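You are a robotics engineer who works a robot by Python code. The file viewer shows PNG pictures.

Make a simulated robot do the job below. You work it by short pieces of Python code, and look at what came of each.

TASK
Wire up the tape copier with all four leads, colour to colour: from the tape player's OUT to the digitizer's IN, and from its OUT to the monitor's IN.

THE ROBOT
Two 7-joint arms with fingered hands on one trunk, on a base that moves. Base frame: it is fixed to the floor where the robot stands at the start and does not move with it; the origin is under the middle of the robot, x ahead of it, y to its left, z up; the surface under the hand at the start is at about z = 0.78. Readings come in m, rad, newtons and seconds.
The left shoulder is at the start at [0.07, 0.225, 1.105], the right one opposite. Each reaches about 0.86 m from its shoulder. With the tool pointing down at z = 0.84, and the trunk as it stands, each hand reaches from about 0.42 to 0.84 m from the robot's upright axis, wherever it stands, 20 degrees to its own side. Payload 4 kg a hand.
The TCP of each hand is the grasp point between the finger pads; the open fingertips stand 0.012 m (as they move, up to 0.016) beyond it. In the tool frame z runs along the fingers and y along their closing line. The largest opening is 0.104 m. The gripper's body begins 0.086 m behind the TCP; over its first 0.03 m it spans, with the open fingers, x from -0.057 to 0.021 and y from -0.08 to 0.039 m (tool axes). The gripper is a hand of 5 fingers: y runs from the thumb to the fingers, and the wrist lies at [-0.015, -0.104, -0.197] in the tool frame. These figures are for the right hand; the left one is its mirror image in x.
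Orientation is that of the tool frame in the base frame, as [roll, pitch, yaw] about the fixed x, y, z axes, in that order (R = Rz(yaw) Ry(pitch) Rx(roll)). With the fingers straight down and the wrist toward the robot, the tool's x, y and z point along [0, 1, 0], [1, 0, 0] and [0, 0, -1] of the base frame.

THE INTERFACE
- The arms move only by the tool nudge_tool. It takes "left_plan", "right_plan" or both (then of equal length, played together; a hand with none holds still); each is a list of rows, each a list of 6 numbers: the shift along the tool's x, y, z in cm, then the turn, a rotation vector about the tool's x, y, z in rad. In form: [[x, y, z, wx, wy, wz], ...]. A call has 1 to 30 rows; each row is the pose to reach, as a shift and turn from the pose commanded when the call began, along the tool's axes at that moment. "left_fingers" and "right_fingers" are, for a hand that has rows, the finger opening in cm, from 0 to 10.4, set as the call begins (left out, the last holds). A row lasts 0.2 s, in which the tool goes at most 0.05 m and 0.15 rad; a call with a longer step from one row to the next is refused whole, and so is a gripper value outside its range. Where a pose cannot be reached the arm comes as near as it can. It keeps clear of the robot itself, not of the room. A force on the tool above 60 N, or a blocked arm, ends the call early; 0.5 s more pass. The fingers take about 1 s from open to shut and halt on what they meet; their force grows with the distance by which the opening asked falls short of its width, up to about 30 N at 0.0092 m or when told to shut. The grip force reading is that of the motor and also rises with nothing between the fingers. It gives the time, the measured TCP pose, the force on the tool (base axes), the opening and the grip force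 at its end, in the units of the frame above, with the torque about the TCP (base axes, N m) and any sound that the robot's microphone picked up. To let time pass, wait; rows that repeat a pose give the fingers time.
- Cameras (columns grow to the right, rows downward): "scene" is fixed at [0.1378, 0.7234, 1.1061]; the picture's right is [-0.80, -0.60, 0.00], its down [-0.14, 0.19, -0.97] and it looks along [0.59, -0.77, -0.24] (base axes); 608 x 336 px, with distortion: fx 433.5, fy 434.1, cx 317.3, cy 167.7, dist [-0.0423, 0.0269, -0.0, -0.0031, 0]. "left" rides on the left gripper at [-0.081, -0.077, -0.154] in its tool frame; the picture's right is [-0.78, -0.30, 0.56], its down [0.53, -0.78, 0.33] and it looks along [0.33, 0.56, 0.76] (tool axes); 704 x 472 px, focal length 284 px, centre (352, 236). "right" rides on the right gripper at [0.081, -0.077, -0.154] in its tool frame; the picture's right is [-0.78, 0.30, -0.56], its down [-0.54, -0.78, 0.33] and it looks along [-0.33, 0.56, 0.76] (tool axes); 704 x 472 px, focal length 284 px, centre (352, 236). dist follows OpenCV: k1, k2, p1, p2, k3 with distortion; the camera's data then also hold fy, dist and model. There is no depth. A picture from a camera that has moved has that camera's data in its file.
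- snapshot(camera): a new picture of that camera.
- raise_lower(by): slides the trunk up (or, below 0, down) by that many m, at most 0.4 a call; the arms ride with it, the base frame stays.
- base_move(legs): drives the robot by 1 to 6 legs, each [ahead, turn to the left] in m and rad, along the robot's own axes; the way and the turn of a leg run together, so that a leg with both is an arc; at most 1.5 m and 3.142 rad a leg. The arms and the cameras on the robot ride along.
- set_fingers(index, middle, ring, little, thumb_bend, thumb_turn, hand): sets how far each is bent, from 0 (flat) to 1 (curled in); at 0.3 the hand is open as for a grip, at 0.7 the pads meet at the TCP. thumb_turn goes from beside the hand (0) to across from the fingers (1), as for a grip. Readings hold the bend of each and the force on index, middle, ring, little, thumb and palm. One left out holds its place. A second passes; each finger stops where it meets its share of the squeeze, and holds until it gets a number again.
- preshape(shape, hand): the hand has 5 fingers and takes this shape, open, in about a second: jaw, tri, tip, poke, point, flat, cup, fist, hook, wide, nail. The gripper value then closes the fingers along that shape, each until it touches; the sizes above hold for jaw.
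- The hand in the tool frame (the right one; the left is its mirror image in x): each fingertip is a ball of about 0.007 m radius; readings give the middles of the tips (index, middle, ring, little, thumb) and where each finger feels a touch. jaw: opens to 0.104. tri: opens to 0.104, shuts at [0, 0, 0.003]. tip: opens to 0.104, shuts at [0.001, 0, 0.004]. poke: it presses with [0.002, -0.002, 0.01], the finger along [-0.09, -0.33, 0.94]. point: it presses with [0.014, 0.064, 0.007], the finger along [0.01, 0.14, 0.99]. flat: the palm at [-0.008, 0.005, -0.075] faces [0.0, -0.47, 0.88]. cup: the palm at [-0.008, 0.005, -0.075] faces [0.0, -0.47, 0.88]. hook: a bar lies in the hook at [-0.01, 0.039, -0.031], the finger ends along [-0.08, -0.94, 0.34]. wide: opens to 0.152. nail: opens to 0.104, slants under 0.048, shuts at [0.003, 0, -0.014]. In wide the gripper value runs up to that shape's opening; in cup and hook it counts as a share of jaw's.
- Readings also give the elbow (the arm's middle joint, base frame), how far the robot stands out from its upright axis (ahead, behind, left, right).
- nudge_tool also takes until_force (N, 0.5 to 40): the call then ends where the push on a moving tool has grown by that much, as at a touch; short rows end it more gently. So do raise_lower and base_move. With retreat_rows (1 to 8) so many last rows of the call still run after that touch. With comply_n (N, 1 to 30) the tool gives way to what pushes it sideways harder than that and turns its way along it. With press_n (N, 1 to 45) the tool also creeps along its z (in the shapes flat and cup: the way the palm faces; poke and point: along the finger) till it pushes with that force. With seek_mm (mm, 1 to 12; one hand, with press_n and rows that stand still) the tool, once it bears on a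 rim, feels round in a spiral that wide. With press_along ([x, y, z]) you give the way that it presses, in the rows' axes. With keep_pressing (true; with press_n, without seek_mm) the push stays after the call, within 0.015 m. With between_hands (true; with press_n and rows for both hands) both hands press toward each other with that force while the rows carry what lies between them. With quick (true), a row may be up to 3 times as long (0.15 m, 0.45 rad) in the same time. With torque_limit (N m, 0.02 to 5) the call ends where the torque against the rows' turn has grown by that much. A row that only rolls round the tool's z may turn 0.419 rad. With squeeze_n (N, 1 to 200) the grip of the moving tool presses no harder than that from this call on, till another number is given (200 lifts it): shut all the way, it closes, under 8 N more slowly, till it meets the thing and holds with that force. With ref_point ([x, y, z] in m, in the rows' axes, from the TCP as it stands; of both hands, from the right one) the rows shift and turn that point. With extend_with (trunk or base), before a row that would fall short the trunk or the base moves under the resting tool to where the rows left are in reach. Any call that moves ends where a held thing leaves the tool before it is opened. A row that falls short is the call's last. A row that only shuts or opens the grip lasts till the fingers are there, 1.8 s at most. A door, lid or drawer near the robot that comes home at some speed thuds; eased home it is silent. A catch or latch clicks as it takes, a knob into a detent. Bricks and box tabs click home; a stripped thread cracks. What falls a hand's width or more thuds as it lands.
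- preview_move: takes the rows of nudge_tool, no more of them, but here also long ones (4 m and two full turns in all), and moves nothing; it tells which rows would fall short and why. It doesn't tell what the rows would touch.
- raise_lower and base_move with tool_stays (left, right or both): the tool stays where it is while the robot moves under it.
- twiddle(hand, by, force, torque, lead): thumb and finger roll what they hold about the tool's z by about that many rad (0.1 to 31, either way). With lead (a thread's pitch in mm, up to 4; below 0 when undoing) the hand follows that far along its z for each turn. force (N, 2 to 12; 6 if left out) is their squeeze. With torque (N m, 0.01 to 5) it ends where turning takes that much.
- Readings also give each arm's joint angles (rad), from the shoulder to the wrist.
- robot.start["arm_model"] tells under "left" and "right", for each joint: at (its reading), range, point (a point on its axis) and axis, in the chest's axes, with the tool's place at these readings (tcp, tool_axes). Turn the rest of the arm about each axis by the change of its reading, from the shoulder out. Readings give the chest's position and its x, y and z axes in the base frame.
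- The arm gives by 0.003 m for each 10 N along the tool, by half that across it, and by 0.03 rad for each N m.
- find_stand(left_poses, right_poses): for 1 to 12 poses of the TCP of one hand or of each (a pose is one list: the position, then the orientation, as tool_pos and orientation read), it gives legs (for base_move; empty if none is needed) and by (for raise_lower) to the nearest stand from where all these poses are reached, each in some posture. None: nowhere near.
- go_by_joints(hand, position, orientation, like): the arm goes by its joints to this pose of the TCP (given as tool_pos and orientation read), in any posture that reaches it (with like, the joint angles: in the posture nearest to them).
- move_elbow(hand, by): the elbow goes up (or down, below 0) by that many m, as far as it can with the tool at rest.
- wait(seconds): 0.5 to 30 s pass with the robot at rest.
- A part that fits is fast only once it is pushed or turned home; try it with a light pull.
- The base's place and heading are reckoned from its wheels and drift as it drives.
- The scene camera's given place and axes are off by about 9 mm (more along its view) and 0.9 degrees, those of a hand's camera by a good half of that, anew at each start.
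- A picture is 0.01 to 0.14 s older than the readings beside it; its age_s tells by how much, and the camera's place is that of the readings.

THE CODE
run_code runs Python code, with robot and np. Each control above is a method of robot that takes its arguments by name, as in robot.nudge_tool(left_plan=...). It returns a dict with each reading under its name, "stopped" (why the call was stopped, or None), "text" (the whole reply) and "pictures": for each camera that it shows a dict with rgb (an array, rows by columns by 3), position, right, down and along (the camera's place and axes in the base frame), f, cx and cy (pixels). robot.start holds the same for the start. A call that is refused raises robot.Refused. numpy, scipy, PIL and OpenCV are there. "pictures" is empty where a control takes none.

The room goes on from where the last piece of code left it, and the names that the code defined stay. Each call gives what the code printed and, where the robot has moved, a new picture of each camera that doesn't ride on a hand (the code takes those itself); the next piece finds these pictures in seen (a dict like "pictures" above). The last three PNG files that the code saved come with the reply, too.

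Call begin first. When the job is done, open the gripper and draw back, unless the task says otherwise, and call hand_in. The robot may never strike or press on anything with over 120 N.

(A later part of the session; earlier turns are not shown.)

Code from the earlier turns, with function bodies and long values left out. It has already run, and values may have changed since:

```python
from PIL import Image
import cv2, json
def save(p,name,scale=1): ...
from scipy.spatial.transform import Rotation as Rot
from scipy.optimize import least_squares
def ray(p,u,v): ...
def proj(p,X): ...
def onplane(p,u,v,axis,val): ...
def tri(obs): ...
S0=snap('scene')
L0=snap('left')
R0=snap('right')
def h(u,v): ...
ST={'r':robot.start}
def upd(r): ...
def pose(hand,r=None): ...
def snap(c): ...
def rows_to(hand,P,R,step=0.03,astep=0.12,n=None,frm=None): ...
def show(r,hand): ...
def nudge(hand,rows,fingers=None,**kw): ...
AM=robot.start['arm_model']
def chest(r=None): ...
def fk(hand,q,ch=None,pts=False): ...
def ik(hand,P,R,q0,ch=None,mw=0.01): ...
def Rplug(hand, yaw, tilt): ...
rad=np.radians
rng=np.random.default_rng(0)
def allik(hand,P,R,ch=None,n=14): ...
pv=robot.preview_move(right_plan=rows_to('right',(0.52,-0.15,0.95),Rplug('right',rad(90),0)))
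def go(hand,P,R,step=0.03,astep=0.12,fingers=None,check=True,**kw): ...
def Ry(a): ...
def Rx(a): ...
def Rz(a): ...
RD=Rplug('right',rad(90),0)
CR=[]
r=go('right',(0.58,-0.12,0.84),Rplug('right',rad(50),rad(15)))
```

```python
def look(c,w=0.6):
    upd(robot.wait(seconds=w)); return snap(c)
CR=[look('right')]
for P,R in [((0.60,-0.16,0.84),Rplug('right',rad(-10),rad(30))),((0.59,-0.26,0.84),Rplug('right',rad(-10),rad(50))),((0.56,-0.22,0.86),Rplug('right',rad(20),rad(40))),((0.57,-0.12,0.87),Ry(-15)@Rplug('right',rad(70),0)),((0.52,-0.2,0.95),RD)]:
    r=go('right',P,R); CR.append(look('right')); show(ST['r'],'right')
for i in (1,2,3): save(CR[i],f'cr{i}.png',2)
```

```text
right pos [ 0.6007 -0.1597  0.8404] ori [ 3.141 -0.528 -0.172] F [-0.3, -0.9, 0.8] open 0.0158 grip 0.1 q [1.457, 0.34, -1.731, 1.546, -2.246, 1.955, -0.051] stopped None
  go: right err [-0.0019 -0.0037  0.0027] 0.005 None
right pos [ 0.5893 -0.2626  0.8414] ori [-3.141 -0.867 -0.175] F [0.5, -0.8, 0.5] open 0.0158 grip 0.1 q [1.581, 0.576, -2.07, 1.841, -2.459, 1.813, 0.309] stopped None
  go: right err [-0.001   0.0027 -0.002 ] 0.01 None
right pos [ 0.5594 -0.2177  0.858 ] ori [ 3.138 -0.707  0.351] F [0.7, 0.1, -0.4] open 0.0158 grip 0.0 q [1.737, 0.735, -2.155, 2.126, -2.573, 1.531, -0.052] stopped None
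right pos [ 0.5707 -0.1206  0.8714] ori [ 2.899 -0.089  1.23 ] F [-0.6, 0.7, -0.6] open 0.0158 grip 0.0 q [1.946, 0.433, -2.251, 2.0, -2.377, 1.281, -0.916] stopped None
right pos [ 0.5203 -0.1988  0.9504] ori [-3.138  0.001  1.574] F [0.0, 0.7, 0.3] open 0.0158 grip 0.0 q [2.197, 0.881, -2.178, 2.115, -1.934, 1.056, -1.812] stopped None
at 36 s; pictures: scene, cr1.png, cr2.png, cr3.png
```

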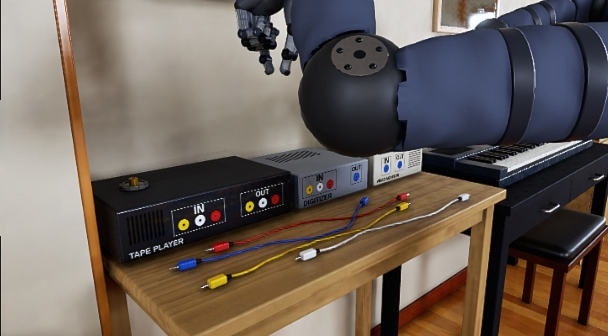

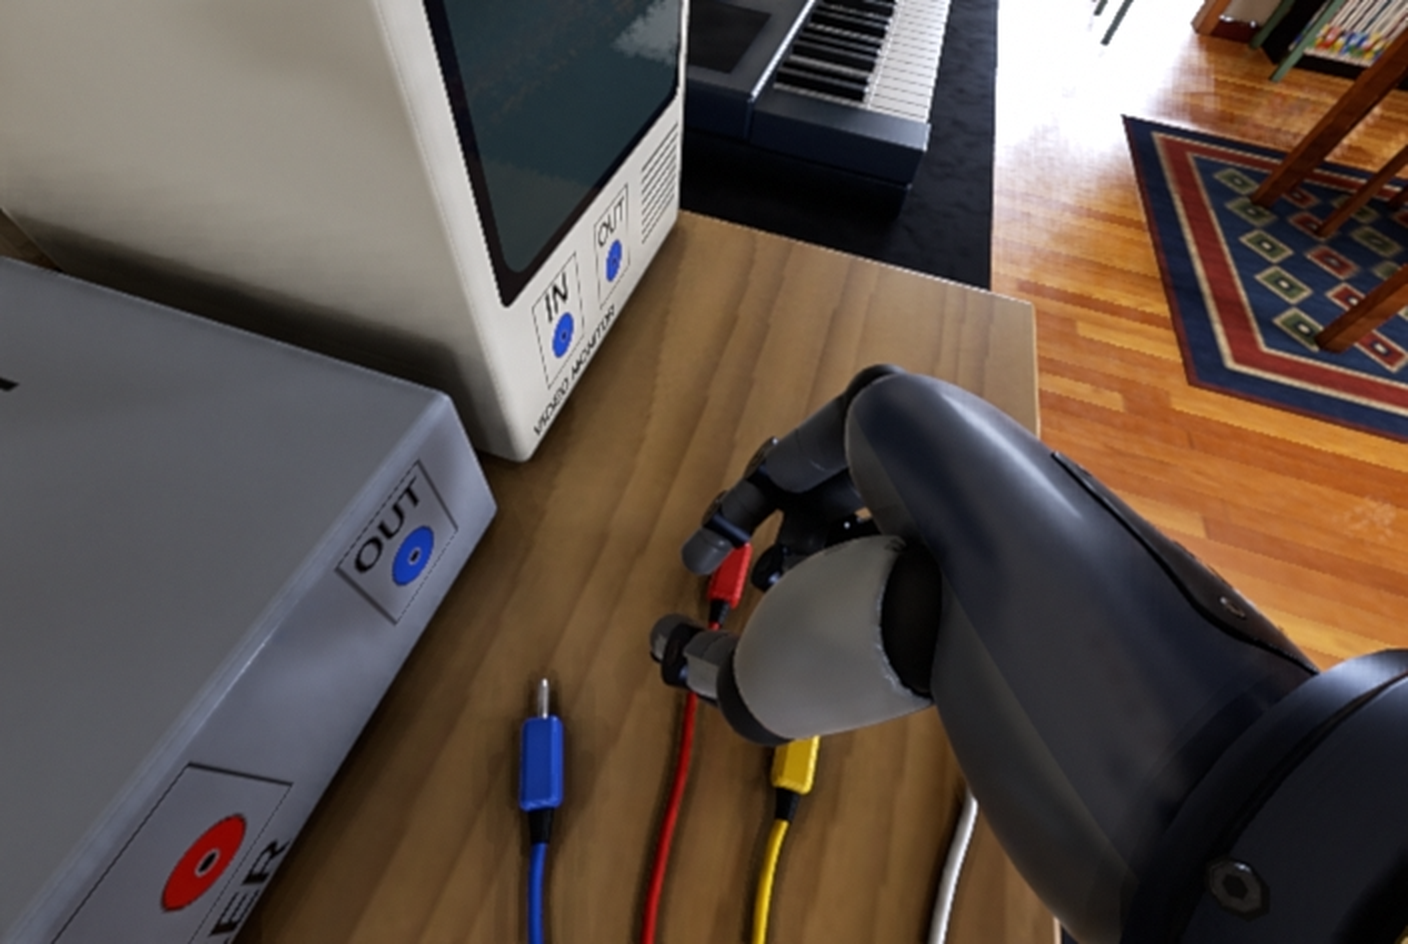

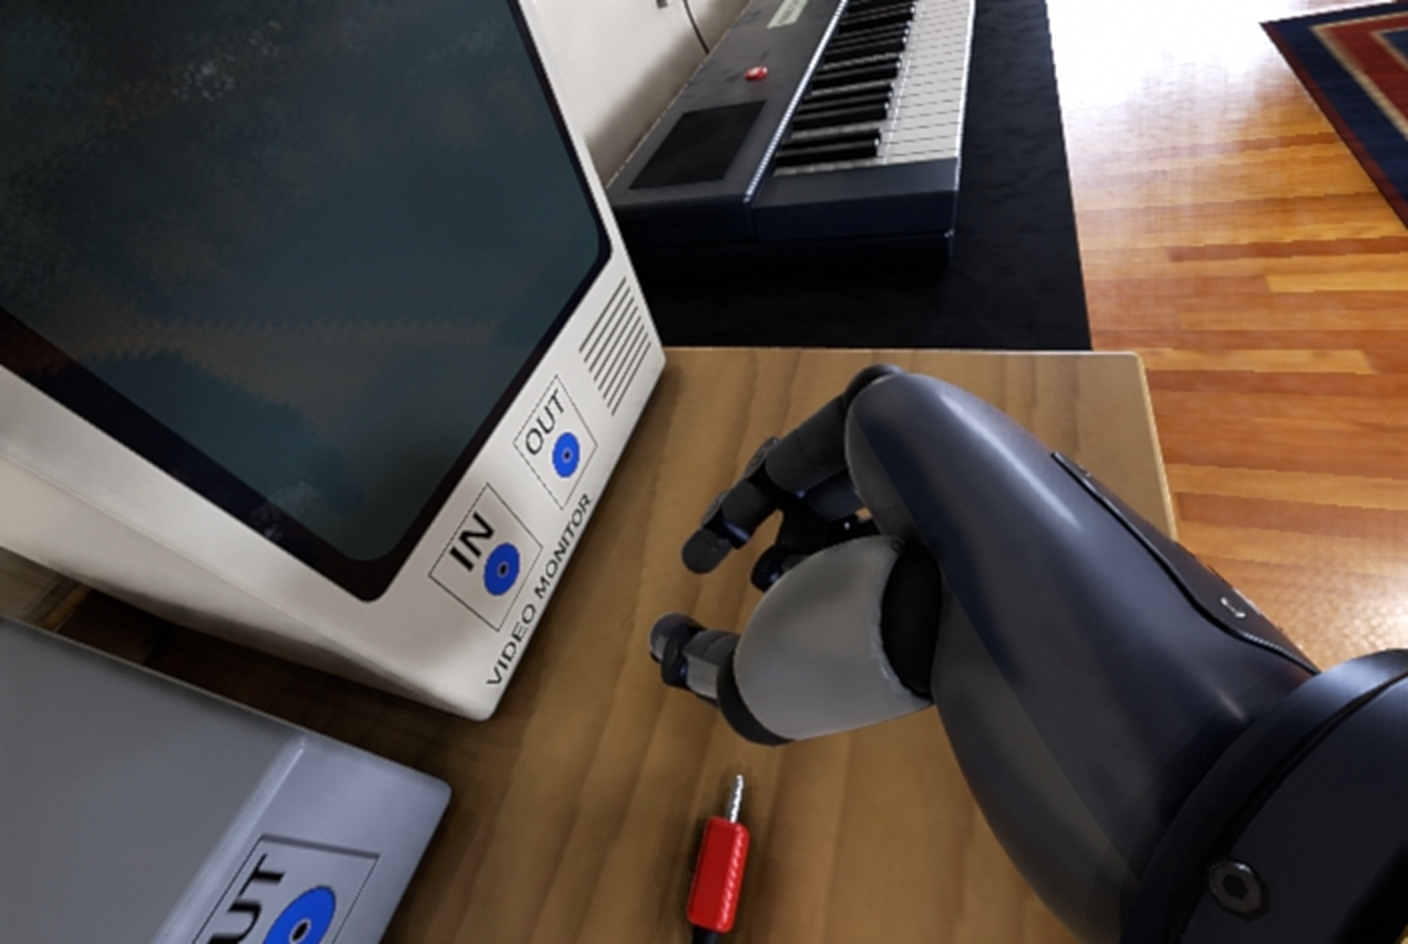

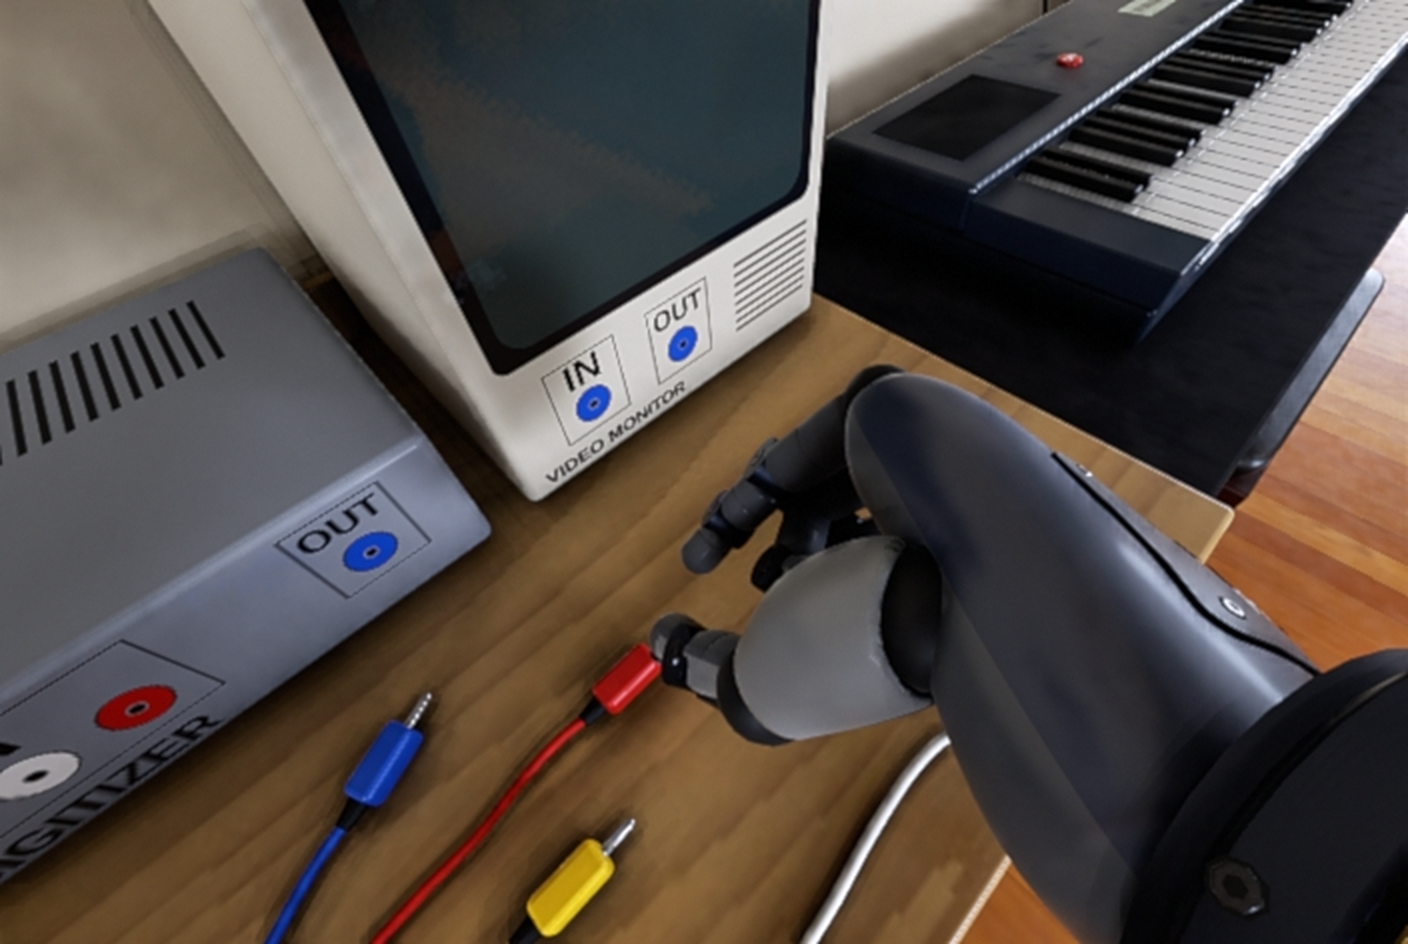

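```python
r=go('right',(0.45,-0.36,1.02),RD)
print(r['chest position'])
CL=[]
for P,R in [((0.57,0.2,0.95),RD),((0.62,0.16,0.86),Ry(-20)@RD),((0.63,0.13,0.84),Rplug('left',rad(-55),rad(15))),((0.62,0.07,0.84),Rplug('left',rad(-10),rad(45))),((0.58,-0.04,0.85),Rplug('left',rad(-30),rad(45))),((0.57,-0.06,0.86),Rplug('left',rad(-80),rad(20)))]:
    r=go('left',P,R); CL.append(look('left')); show(ST['r'],'left')
for i in (1,3,5): save(CL[i],f'cl{i}.png',2)
```

```text
go: right err [ 0.0004  0.0017 -0.0051] 0.006 None
[-0.0005, -0.0008, 1.1047]
left pos [0.5711 0.2018 0.9489] ori [3.141 0.    1.57 ] F [0.2, 0.3, 0.7] open 0.0148 grip 0.0 q [1.122, 0.761, -0.864, 1.923, 0.845, -1.635, 0.859] stopped None
left pos [0.6189 0.1598 0.8606] ori [2.798 0.    1.571] F [0.6, 1.1, 0.5] open 0.0147 grip 0.1 q [0.894, 0.707, -1.018, 1.927, 0.276, -1.269, 1.059] stopped None
left pos [0.6307 0.1296 0.8386] ori [-3.141  0.266  2.183] F [0.1, 0.4, 0.5] open 0.0147 grip 0.0 q [0.892, 0.426, -0.873, 1.691, 0.325, -1.641, 1.478] stopped None
left pos [0.62   0.0687 0.8404] ori [3.134 0.788 2.959] F [-0.2, 0.1, 0.0] open 0.0147 grip 0.1 q [0.742, 0.11, -0.96, 1.625, -0.344, -1.887, 2.358] stopped None
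left pos [ 0.5795 -0.0401  0.8492] ori [3.138 0.783 2.621] F [0.0, -0.5, -0.7] open 0.0147 grip 0.1 q [0.742, 0.028, -1.082, 1.716, -0.29, -1.808, 2.251] stopped None
left pos [ 0.571  -0.0596  0.8613] ori [-3.141  0.352  1.743] F [0.3, 0.4, 0.0] open 0.0147 grip 0.1 q [0.969, 0.195, -1.045, 1.723, 0.408, -1.534, 1.419] stopped None
at 52 s; pictures: scene, cl1.png, cl3.png, cl5.png
```

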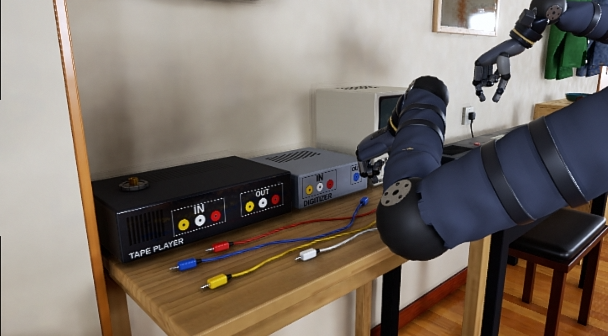

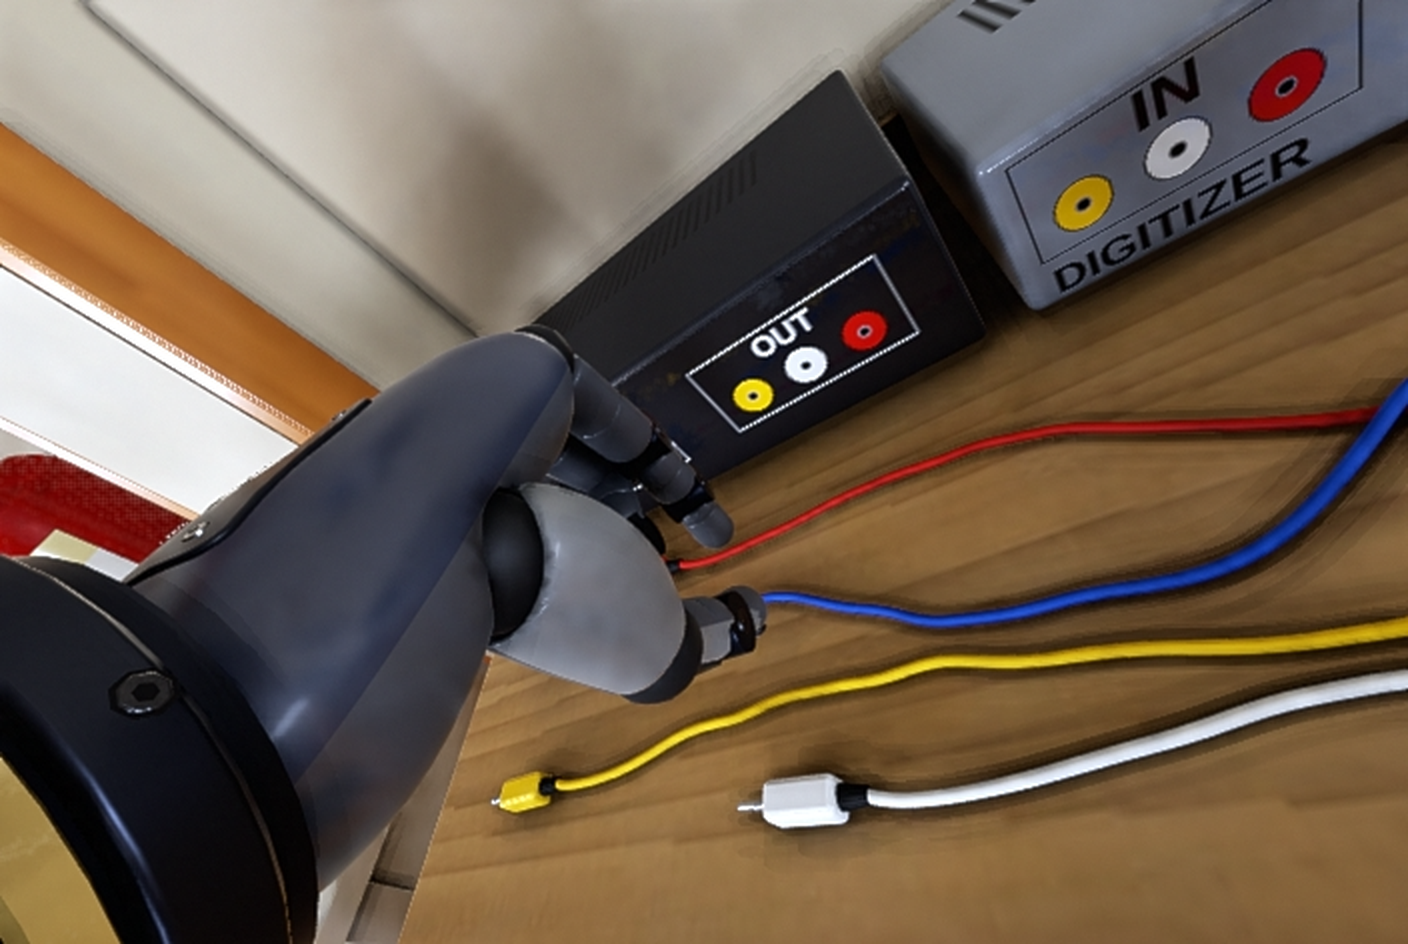

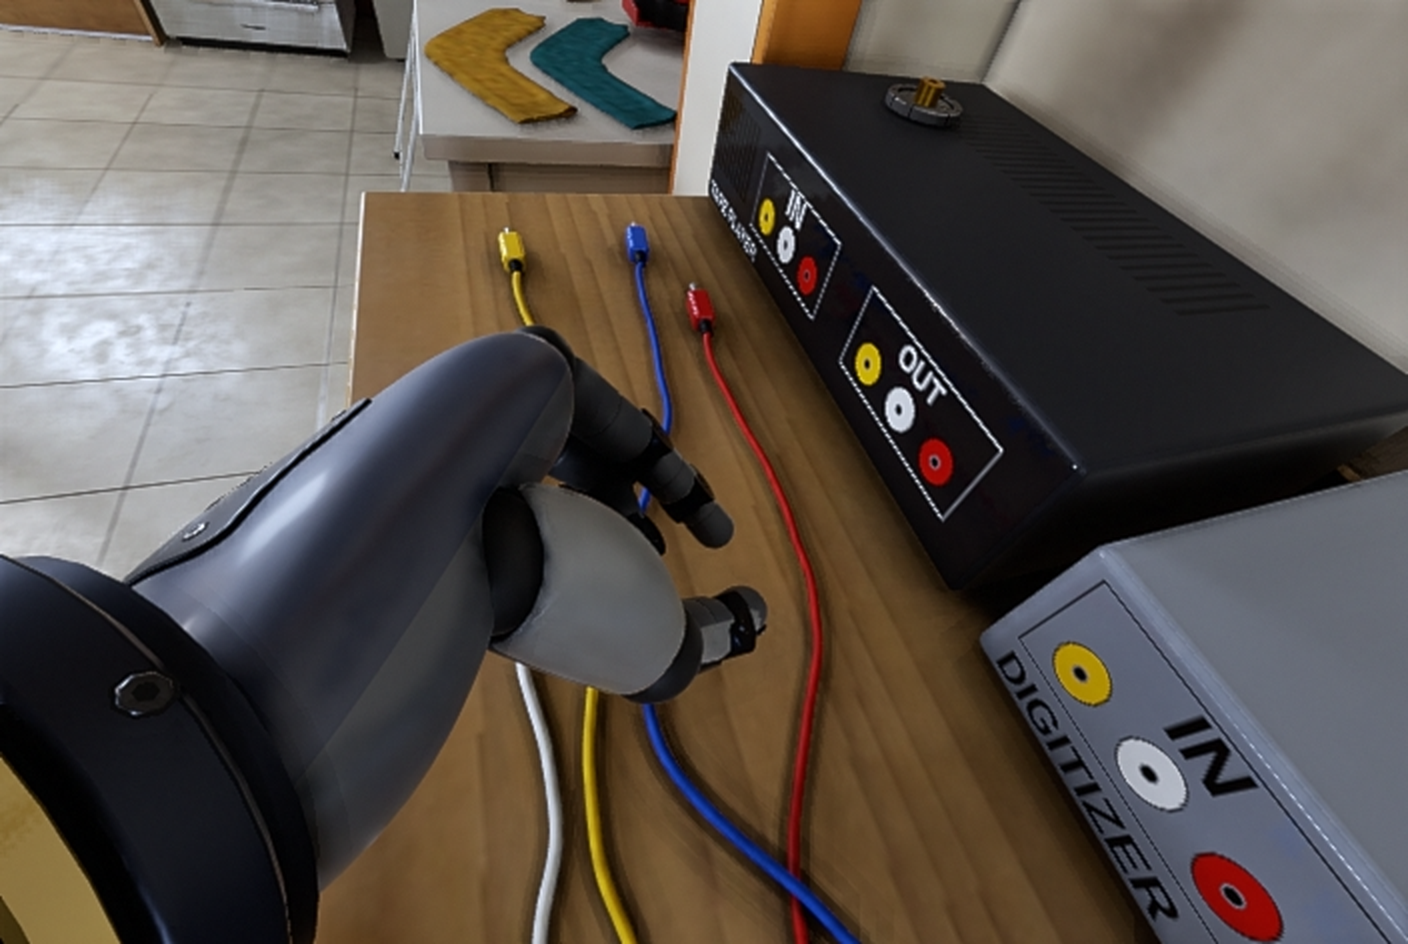

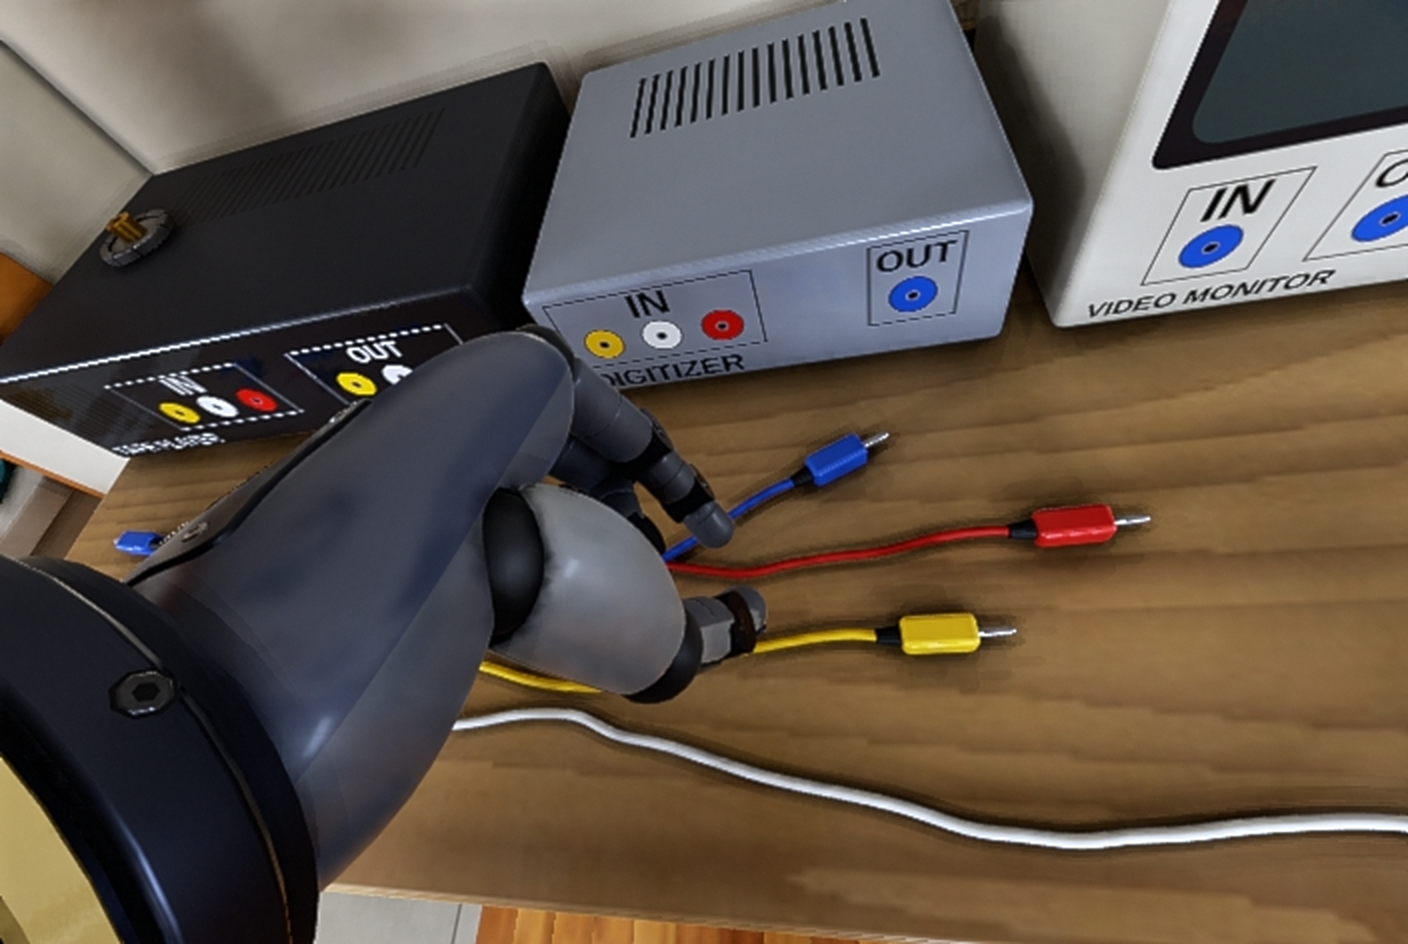

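```python
print(ST['r']['left_elbow'],ST['r']['chest position'])
from scipy import ndimage as ndi
SOCK={'tpY':(0.746,0.1435,0.828),'tpW':(0.740,0.1117,0.828),'tpR':(0.7344,0.08,0.828),'dgY':(0.7175,-0.0123,0.829),'dgW':(0.711,-0.0437,0.83),'dgR':(0.705,-0.075,0.83),'dgB':(0.6888,-0.1597,0.829),'moB':(0.667,-0.275,0.83)}
SOCK={k:np.array(v) for k,v in SOCK.items()}
YAW=rad(-10.6)
def projN(p,X):
    d=X-p['position']; z=d@p['along']
    x=d@p['right']/z; y=d@p['down']/z
    if 'dist' in p:
        k1,k2,p1,p2,k3=p['dist']; r2=x*x+y*y; s=1+k1*r2+k2*r2*r2+k3*r2**3
        x,y=x*s+2*p1*x*y+p2*(r2+2*x*x), y*s+p1*(r2+2*y*y)+2*p2*x*y
        return np.stack([x*p['f']+p['cx'],y*p['fy']+p['cy']],-1)
    return np.stack([x*p['f']+p['cx'],y*p['f']+p['cy']],-1)
def rectify(p,C,eu,ev,hu,hv,res):
    us=np.arange(-hu,hu+res/2,res); vs=np.arange(-hv,hv+res/2,res)
    G=C+us[None,:,None]*eu+vs[:,None,None]*ev
    uv=projN(p,G).astype(np.float32)
    return cv2.remap(p['rgb'],uv[...,0],uv[...,1],cv2.INTER_CUBIC),G
def cmask(im,col):
    hsv=cv2.cvtColor(im,cv2.COLOR_RGB2HSV).astype(int); H,S,V=hsv[...,0],hsv[...,1],hsv[...,2]
    if col=='Y': return (H>19)&(H<35)&(S>150)&(V>110)
    if col=='R': return ((H<7)|(H>170))&(S>150)&(V>70)
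    if col=='B': return (H>100)&(H<122)&(S>150)&(V>70)
    if col=='W': return (S<40)&(V>0.85*np.percentile(V,93))
def find_sock(p,name,C=None,yaw=None,hw=0.022):
    C=SOCK[name] if C is None else C; yaw=YAW if yaw is None else yaw
    eu=np.array([np.sin(yaw),-np.cos(yaw),0]); ev=np.array([0,0,-1.]); res=0.0002
    if (C-p['position'])@p['along']<0.03: return None
    im,G=rectify(p,C,eu,ev,hw,hw,res)
    m=ndi.binary_opening(cmask(im,name[-1]),iterations=2); lab,n=ndi.label(m); best=None
    for i in range(1,n+1):
        mm=ndi.binary_fill_holes(lab==i); A=mm.sum()*res*res; D=2*np.sqrt(A/np.pi)
        if not 0.015<D<0.027: continue
        yy,xx=np.nonzero(mm); ev_=np.linalg.eigvalsh(np.cov(xx,yy))
        if ev_[0]/ev_[1]<0.7 or mm.sum()/(4*np.pi*np.sqrt(ev_[0]*ev_[1]))<0.985: continue
        if xx.min()==0 or yy.min()==0 or xx.max()==mm.shape[1]-1 or yy.max()==mm.shape[0]-1: continue
        X=G[mm].mean(0); uv=projN(p,X)
        e=projN(p,G[mm]); H_,W_=p['rgb'].shape[:2]
        if e.min()<1 or e[:,0].max()>W_-2 or e[:,1].max()>H_-2: continue
        best=(uv,D,X)
    return best
S1=snap('scene')
views=[R0,L0]+CR+CL+[S0]
R0['cam']='right';L0['cam']='left'
OBS=[]
for i,p in enumerate(views):
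    s=''
    for k in SOCK:
        b=find_sock(p,k)
        if b: OBS.append((i,k,b[0])); s+=f' {k}({b[1]*1000:.1f})'
    print(i,p['cam'],s)
def corr(p,x):
    q=dict(p); M=np.c_[p['right'],p['down'],p['along']]
    U,_,Vt=np.linalg.svd(M); M=U@Vt
    q['position']=p['position']+M@x[:3]; M2=M@Rot.from_rotvec(x[3:6]).as_matrix()
    q['right'],q['down'],q['along']=M2.T
    return q
names=list(SOCK); cams=['left','right','scene']
def unpack(x): return {c:x[6*i:6*i+6] for i,c in enumerate(cams)},{k:x[18+3*i:21+3*i] for i,k in enumerate(names)},x[18+3*len(names):].reshape(-1,6)
def res(x):
    C,S,V=unpack(x); vs=[corr(corr(p,C[p['cam']]),V[i]) for i,p in enumerate(views)]
    r=[(projN(vs[i],S[k])-uv)/0.3 for i,k,uv in OBS]
    pr=[C[c]/np.r_[[0.004]*3,[0.008]*3]/(2 if c=='scene' else 1) for c in cams]
    return np.concatenate(r+pr+[(V/np.r_[[0.0005]*3,[0.002]*3]).ravel()])
x0=np.r_[np.zeros(18),np.concatenate([SOCK[k] for k in names]),np.zeros(6*len(views))]
sol=least_squares(res,x0,loss='soft_l1',f_scale=2,x_scale=0.001)
CAL,SK,V=unpack(sol.x)
cov=np.linalg.inv(sol.jac.T@sol.jac); sd=np.sqrt(np.diag(cov))
print(CAL,'\n',sd[:18]); 
for i,k in enumerate(names): print(k,SK[k],sd[18+3*i:21+3*i])
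print('rms px',np.sqrt(np.mean((sol.fun[:2*len(OBS)]*.3)**2))); print(V*1000)
```

```text
[0.3473, 0.2726, 0.9255] [-0.0009, -0.0004, 1.1051]
0 right  tpW(19.3) dgY(19.1) dgW(19.0) dgR(18.6) dgB(18.2)
1 left  tpY(21.8) tpW(18.5) tpR(22.3) dgY(19.0) dgW(18.3) dgR(19.1)
2 right  dgY(19.5) dgW(19.2) dgR(19.9) dgB(19.9) moB(17.6)
3 right 
4 right  moB(17.9)
5 right  dgR(19.9) dgB(20.0) moB(18.2)
6 right  tpR(21.1) dgY(20.0) dgW(19.4) dgR(20.2) dgB(20.2)
7 right  dgY(19.9) dgW(19.1) dgR(20.1) dgB(20.2)
8 left  tpY(21.1) tpW(19.0) tpR(21.5) dgY(19.6) dgW(18.5) dgR(19.9)
9 left  tpY(20.7) tpW(19.2) tpR(21.0) dgY(19.5) dgW(18.9) dgR(19.7)
10 left 
11 left  tpY(20.1) tpW(18.8) tpR(20.1) dgY(19.1) dgW(18.6)
12 left  dgY(19.2) dgW(18.7) dgR(19.6)
13 left  dgY(19.2) dgW(18.6) dgR(19.5) dgB(19.9) moB(18.9)
14 scene  tpY(20.8) tpW(18.6) tpR(20.7) dgY(18.5) dgW(18.3) dgR(20.2) dgB(20.3) moB(17.5)
{'left': array([-0.0042,  0.0043,  0.0063, -0.0023,  0.0012, -0.0043]), 'right': array([ 0.0037, -0.0027,  0.0073, -0.0016, -0.0011,  0.0031]), 'scene': array([ 0.0036, -0.0029,  0.0113, -0.0031, -0.0075,  0.0128])} 
 [0.001  0.0013 0.0012 0.0037 0.0029 0.0023 0.001  0.0011 0.0012 0.0032 0.0028 0.0022 0.0063 0.0069 0.0057 0.0071 0.0064 0.0072]
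tpY [0.751  0.1447 0.8248] [0.0011 0.0007 0.0015]
tpW [0.7452 0.1132 0.8251] [0.001  0.0006 0.0015]
tpR [0.7397 0.0819 0.825 ] [0.001  0.0006 0.0014]
dgY [ 0.7231 -0.0113  0.8252] [0.0009 0.0005 0.0014]
dgW [ 0.7175 -0.0427  0.8252] [0.0009 0.0005 0.0014]
dgR [ 0.712  -0.0742  0.8252] [0.001  0.0005 0.0014]
dgB [ 0.6961 -0.1633  0.8253] [0.001  0.0005 0.0014]
moB [ 0.6753 -0.2784  0.8256] [0.0013 0.0011 0.0017]
rms px 0.06031793346402072
[[ 0.0023  0.1661 -0.0306 -1.091  -0.2877 -0.2928]
 [-0.1636  0.0012  0.1961 -0.2783 -2.207  -0.1121]
 [ 0.154   0.3999  0.3132 -2.0396  0.9533  0.1348]
 [-0.      0.      0.      0.     -0.     -0.    ]
 [-0.0392 -0.1821  0.0163  0.6602 -0.1194  0.2534]
 [-0.1705 -0.0533 -0.0873  0.1584 -1.079  -0.1167]
 [ 0.0554 -0.2749 -0.0834  1.5737  0.3336 -0.2964]
 [ 0.0493 -0.0781 -0.0301  0.501   0.1181  0.5085]
 [ 0.0986 -0.1929 -0.0174  1.0805  0.3704  0.0323]
 [ 0.077   0.3356 -0.3437 -1.6907  1.6329 -1.1975]
 [-0.     -0.      0.      0.      0.      0.    ]
 [ 0.0806 -0.5041  0.0657  2.8813  0.7071  0.2597]
 [ 0.1224  0.4218 -0.0302 -1.7     0.596   0.8591]
 [-0.284  -0.0096  0.1957 -0.1249 -1.214  -0.1291]
 [ 0.014  -0.0114  0.036  -0.048  -0.1139  0.1861]]
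at 52 s; pictures: none, as the robot has not moved
```

```python
SOCK.update({k:v.copy() for k,v in SK.items()})
A_=np.array([SOCK[k] for k in names]); sl=np.polyfit(A_[:,1],A_[:,0],1); YAW=-np.arctan(sl[0]); print(np.degrees(YAW),A_[:,0]-np.polyval(sl,A_[:,1]))
VC=[corr(corr(p,CAL[p['cam']]),V[i]) for i,p in enumerate(views)]
def see(c,w=0.5):
    if w: upd(robot.wait(seconds=w))
    return corr(snap(c),CAL[c])
def crop(p,c,hw,s,marks=(),lines=(),grid=10):
    u0,v0=int(round(c[0]))-hw,int(round(c[1]))-hw
    im=np.array(Image.fromarray(p['rgb']).crop((u0,v0,u0+2*hw,v0+2*hw)).resize((2*hw*s,2*hw*s),Image.BICUBIC))
    T=lambda uv:(int(round((uv[0]-u0+.5)*s-.5)),int(round((uv[1]-v0+.5)*s-.5)))
    if grid:
        for u in range(-(-u0//grid)*grid,u0+2*hw,grid):
            x=T((u,0))[0]; cv2.line(im,(x,0),(x,6),(0,255,0),1); cv2.putText(im,str(u),(x-10,17),0,0.35,(0,255,0),1)
        for v in range(-(-v0//grid)*grid,v0+2*hw,grid):
            y=T((0,v))[1]; cv2.line(im,(0,y),(6,y),(0,255,0),1); cv2.putText(im,str(v),(8,y+4),0,0.35,(0,255,0),1)
    for m in marks: cv2.drawMarker(im,T(projN(p,np.array(m))),(255,0,255),cv2.MARKER_CROSS,9,1)
    for a,b in lines: cv2.line(im,T(projN(p,np.array(a))),T(projN(p,np.array(b))),(0,255,255),1,cv2.LINE_AA)
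    return im
def sheet(ims,name,cols=3):
    while len(ims)%cols: ims=ims+[np.zeros_like(ims[0])]
    Image.fromarray(np.vstack([np.hstack(ims[i:i+cols]) for i in range(0,len(ims),cols)])).save(name)
X=np.array([0.638,-0.11,0.787])
sheet([crop(VC[i],projN(VC[i],X),45,5) for i in (2,3,5,6,7,13)],'a.png')
```

```text
-10.11626544759177 [ 0.     -0.0001  0.     -0.      0.      0.0001  0.0001 -0.0002]
at 52 s; pictures: a.png
```

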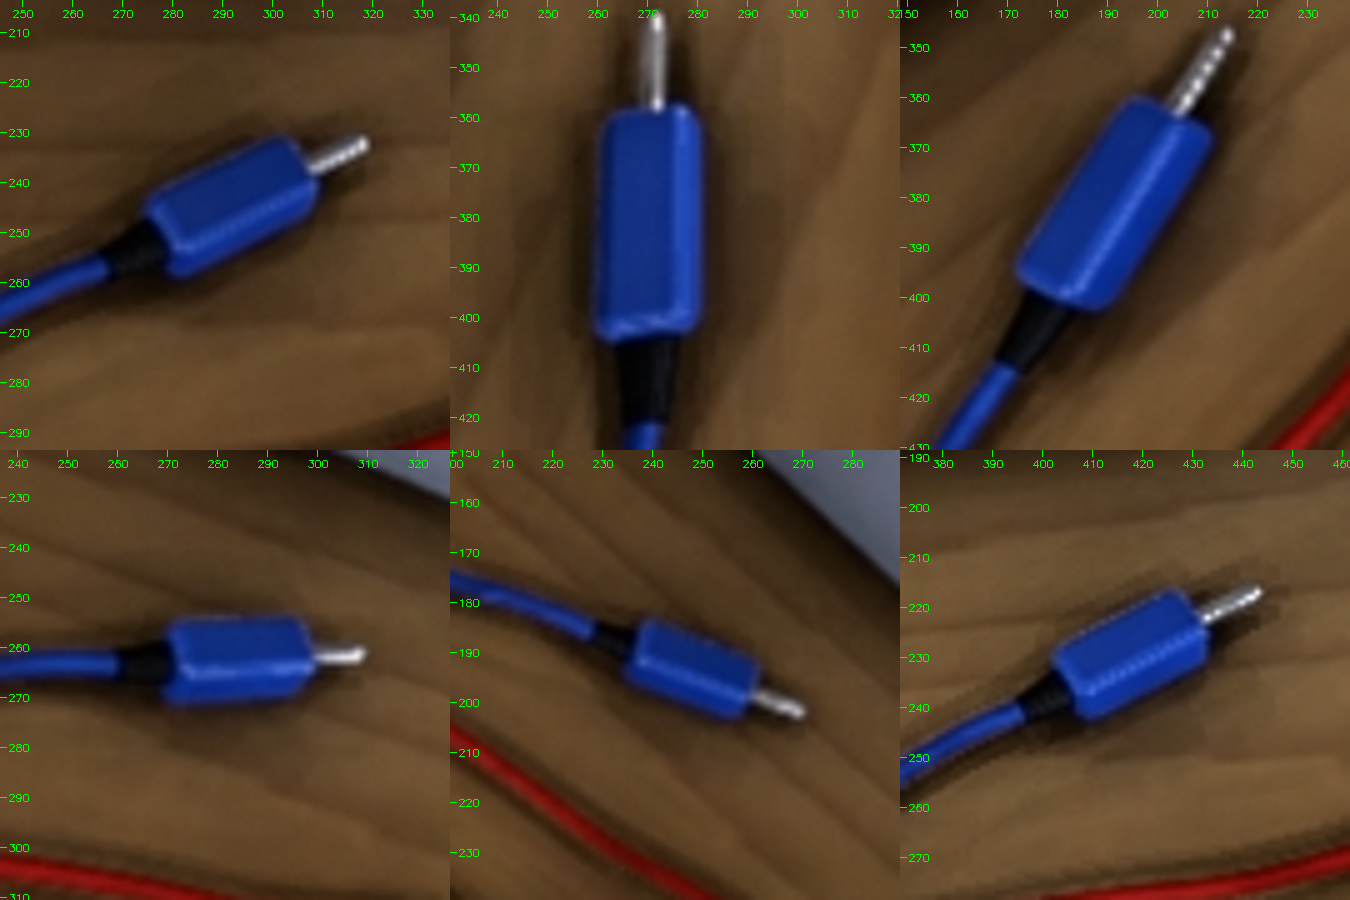

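```python
def body_mask(p,col,X,hw=None,s=4):
    c=projN(p,np.array(X)); dist=np.linalg.norm(np.array(X)-p['position'])
    hw=hw or int(0.035/dist*p['f']*1.3)
    u0,v0=int(round(c[0]))-hw,int(round(c[1]))-hw
    im=np.array(Image.fromarray(p['rgb']).crop((u0,v0,u0+2*hw,v0+2*hw)).resize((2*hw*s,2*hw*s),Image.BICUBIC))
    f=im.astype(float); R_,G_,B_=f[...,0],f[...,1],f[...,2]
    if col=='B': sc=B_-R_; m=sc>30
    if col=='R': sc=R_-1.9*G_; m=sc>35
    if col=='Y': m=((G_-1.6*B_)>55)&(G_>0.68*R_)
    if col=='W': m=(B_>125)&(np.abs(R_-B_)<45)
    k=max(2,int(0.0032/dist*p['f']*s))
    m=ndi.binary_fill_holes(m)
    ker=cv2.getStructuringElement(cv2.MORPH_ELLIPSE,(2*k+1,2*k+1))
    mo=cv2.morphologyEx(m.astype(np.uint8),cv2.MORPH_OPEN,ker)
    lab,n=ndi.label(mo)
    if n==0: return None
    cs=np.array(ndi.center_of_mass(mo,lab,range(1,n+1))); i=np.argmin(np.linalg.norm(cs-hw*s,axis=1))+1
    mm=ndi.binary_dilation(lab==i,iterations=max(1,k//4))&m
    yy,xx=np.nonzero(mm&~ndi.binary_erosion(mm))
    return np.c_[(xx+.5)/s-.5+u0,(yy+.5)/s-.5+v0]
DIRS=np.array([[np.cos(a),np.sin(a)] for a in np.arange(32)*2*np.pi/32])
SG=np.array([[i,j,k] for i in(-1,1) for j in(-1,1) for k in(-1,1)])
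_u=np.random.default_rng(1).normal(size=(150,3)); _u/=np.linalg.norm(_u,axis=1)[:,None]
def boxpts(c,R,dim,r):
    P=(np.sign(_u)*(np.array(dim)/2-r)+_u*r)
    return c+P@R.T
def RP(yaw,pitch=0,roll=0): return Rot.from_euler('ZYX',[yaw,-pitch,roll]).as_matrix()
def plug_lines(c,R,dim=None):
    dim=DIM if dim is None else dim
    P=c+(SG*np.array(dim)/2)@R.T
    L=[(P[i],P[j]) for i in range(8) for j in range(i) if (SG[i]!=SG[j]).sum()==1]
    return L+[(c+R[:,0]*dim[0]/2,c+R[:,0]*(dim[0]/2+PIN))]
vi=(2,3,5,6,7,13)
ms=[body_mask(VC[i],'B',X) for i in vi]
def rs(x):
    P=boxpts(x[:3],RP(x[3]),x[4:7],0.002)
    return np.concatenate([(projN(VC[i],P)@DIRS.T).max(0)-(m@DIRS.T).max(0) for i,m in zip(vi,ms)])
s=least_squares(rs,np.r_[X,rad(-70),.03,.013,.013],loss='soft_l1',f_scale=.5,x_scale=[.001]*3+[.03]+[.001]*3)
print(s.x,np.degrees(s.x[3]),np.std(s.fun))
tip,e=tri([(VC[2],319.3,232.3),(VC[3],271.5,338.5),(VC[5],214.7,346),(VC[6],309.7,261.3),(VC[7],270.5,202.3),(VC[13],443.8,216.7)])
print(tip,e,(tip-s.x[:3])@RP(s.x[3]))
DIM=s.x[4:7];PIN=0.014
sheet([crop(VC[i],projN(VC[i],X),45,5,lines=plug_lines(s.x[:3],RP(s.x[3]))) for i in vi],'a.png')
```

```text
[ 0.6417 -0.1112  0.7879 -1.3115  0.0281  0.0126  0.0114] -75.14247214202462 0.6144040958882002
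[ 0.649  -0.1386  0.788 ] [array([-0.3, -0.5]), array([ 0.9, -1.1]), array([0.3, 0.4]), array([-0.4, -0.1]), array([-0.1,  0. ]), array([-0.2, -0.2])] [0.0283 0.0001 0.    ]
at 52 s; pictures: a.png
```

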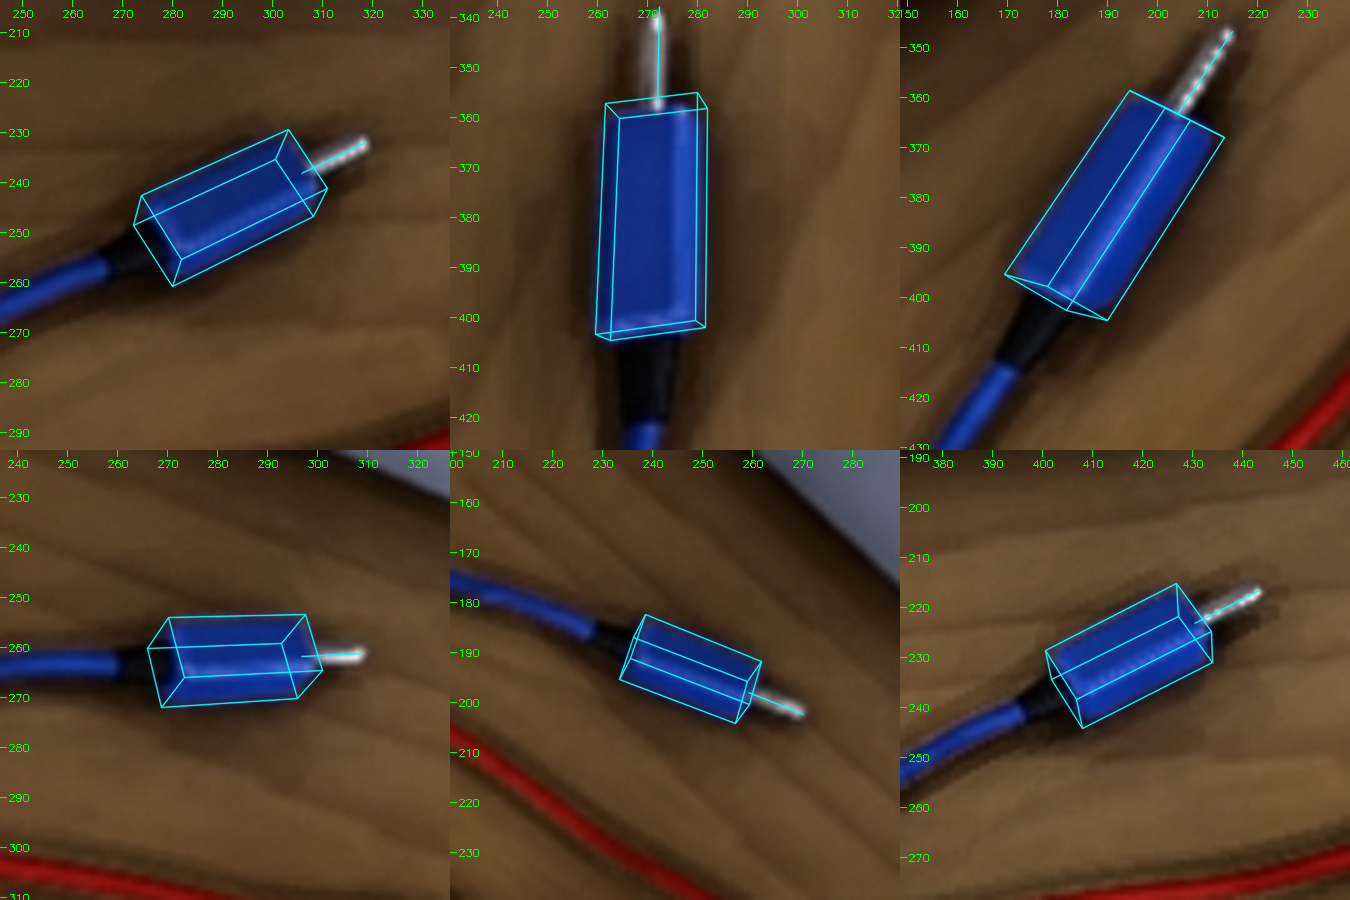

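```python
DIM=np.array([0.028,0.0125,0.012]);PIN=0.014
r=go('left',(0.55,0.05,0.95),Rplug('left',rad(-90),rad(20)))
r=upd(robot.move_elbow(hand='left',by=0.1)); print(r['left_elbow'])
r=go('left',(0.50,0.25,0.98),Rplug('left',rad(-135),rad(40)),fingers=1.3); show(r,'left'); print(r['left_elbow'])
p=see('scene'); P,R=pose('left')
camp=P+R@np.array([-0.081,-0.077,-0.154])
a=np.array([np.cos(rad(-135)),np.sin(rad(-135)),0]); T=P+R[:,2]*0.003-[0,0,0.0075]
Image.fromarray(crop(p,projN(p,P+[0,0,0.07]),130,4,marks=[P,camp],lines=[(T+a*.03,T-a*.15)],grid=0)).save('a.png')
```

```text
[0.3377, 0.4152, 1.0609]
  go: left err [-0.0018 -0.0007 -0.0023] 0.006 None
left pos [0.4982 0.2493 0.9777] ori [3.137 0.7   0.778] F [0.1, -0.7, -0.4] open 0.0124 grip 0.0 q [1.183, 1.079, -0.972, 1.51, 2.194, -1.393, -0.168] stopped None
[0.2318, 0.504, 1.0537]
at 57 s; pictures: scene, a.png
```

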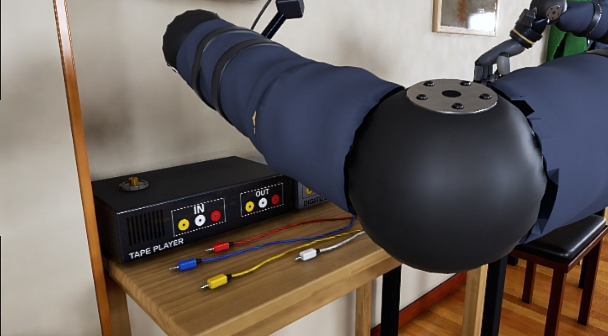

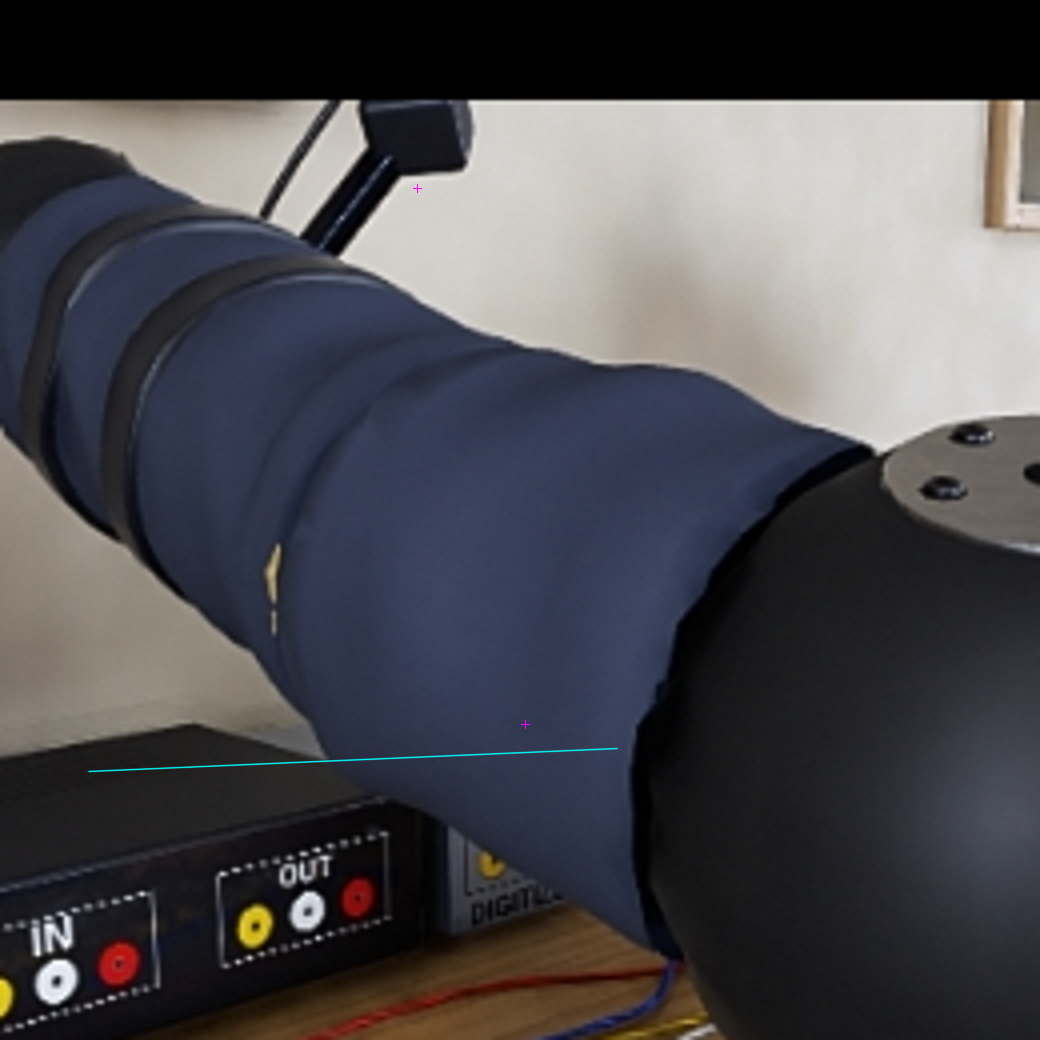

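```python
r=go('left',(0.56,0.30,0.92),Rplug('left',rad(-70),rad(35)))
r=go('left',(0.62,0.36,0.87),Rplug('left',rad(0),rad(35)),check='warn'); show(r,'left'); print(r['left_elbow'])
p=see('scene'); P,R=pose('left')
camp=P+R@np.array([-0.081,-0.077,-0.154])
a=np.array([1,0,0]); T=P+R[:,2]*0.003-[0,0,0.0075]
Image.fromarray(crop(p,projN(p,P+[-0.03,0,0.05]),90,6,marks=[P,camp],lines=[(T+a*.03+d,T-a*.12+d) for d in ([0,0,0],[0,0.03,0])],grid=0)).save('a.png')
```

```text
go: left err [-0.001   0.0027  0.0026] 0.008 None
left pos [0.6207 0.3585 0.868 ] ori [-3.14   0.609 -3.134] F [0.3, -0.2, -0.4] open 0.0124 grip 0.1 q [1.054, 0.876, -1.145, 1.778, 0.4, -1.758, 2.485] stopped None
[0.2713, 0.4677, 1.0072]
at 63 s; pictures: scene, a.png
```

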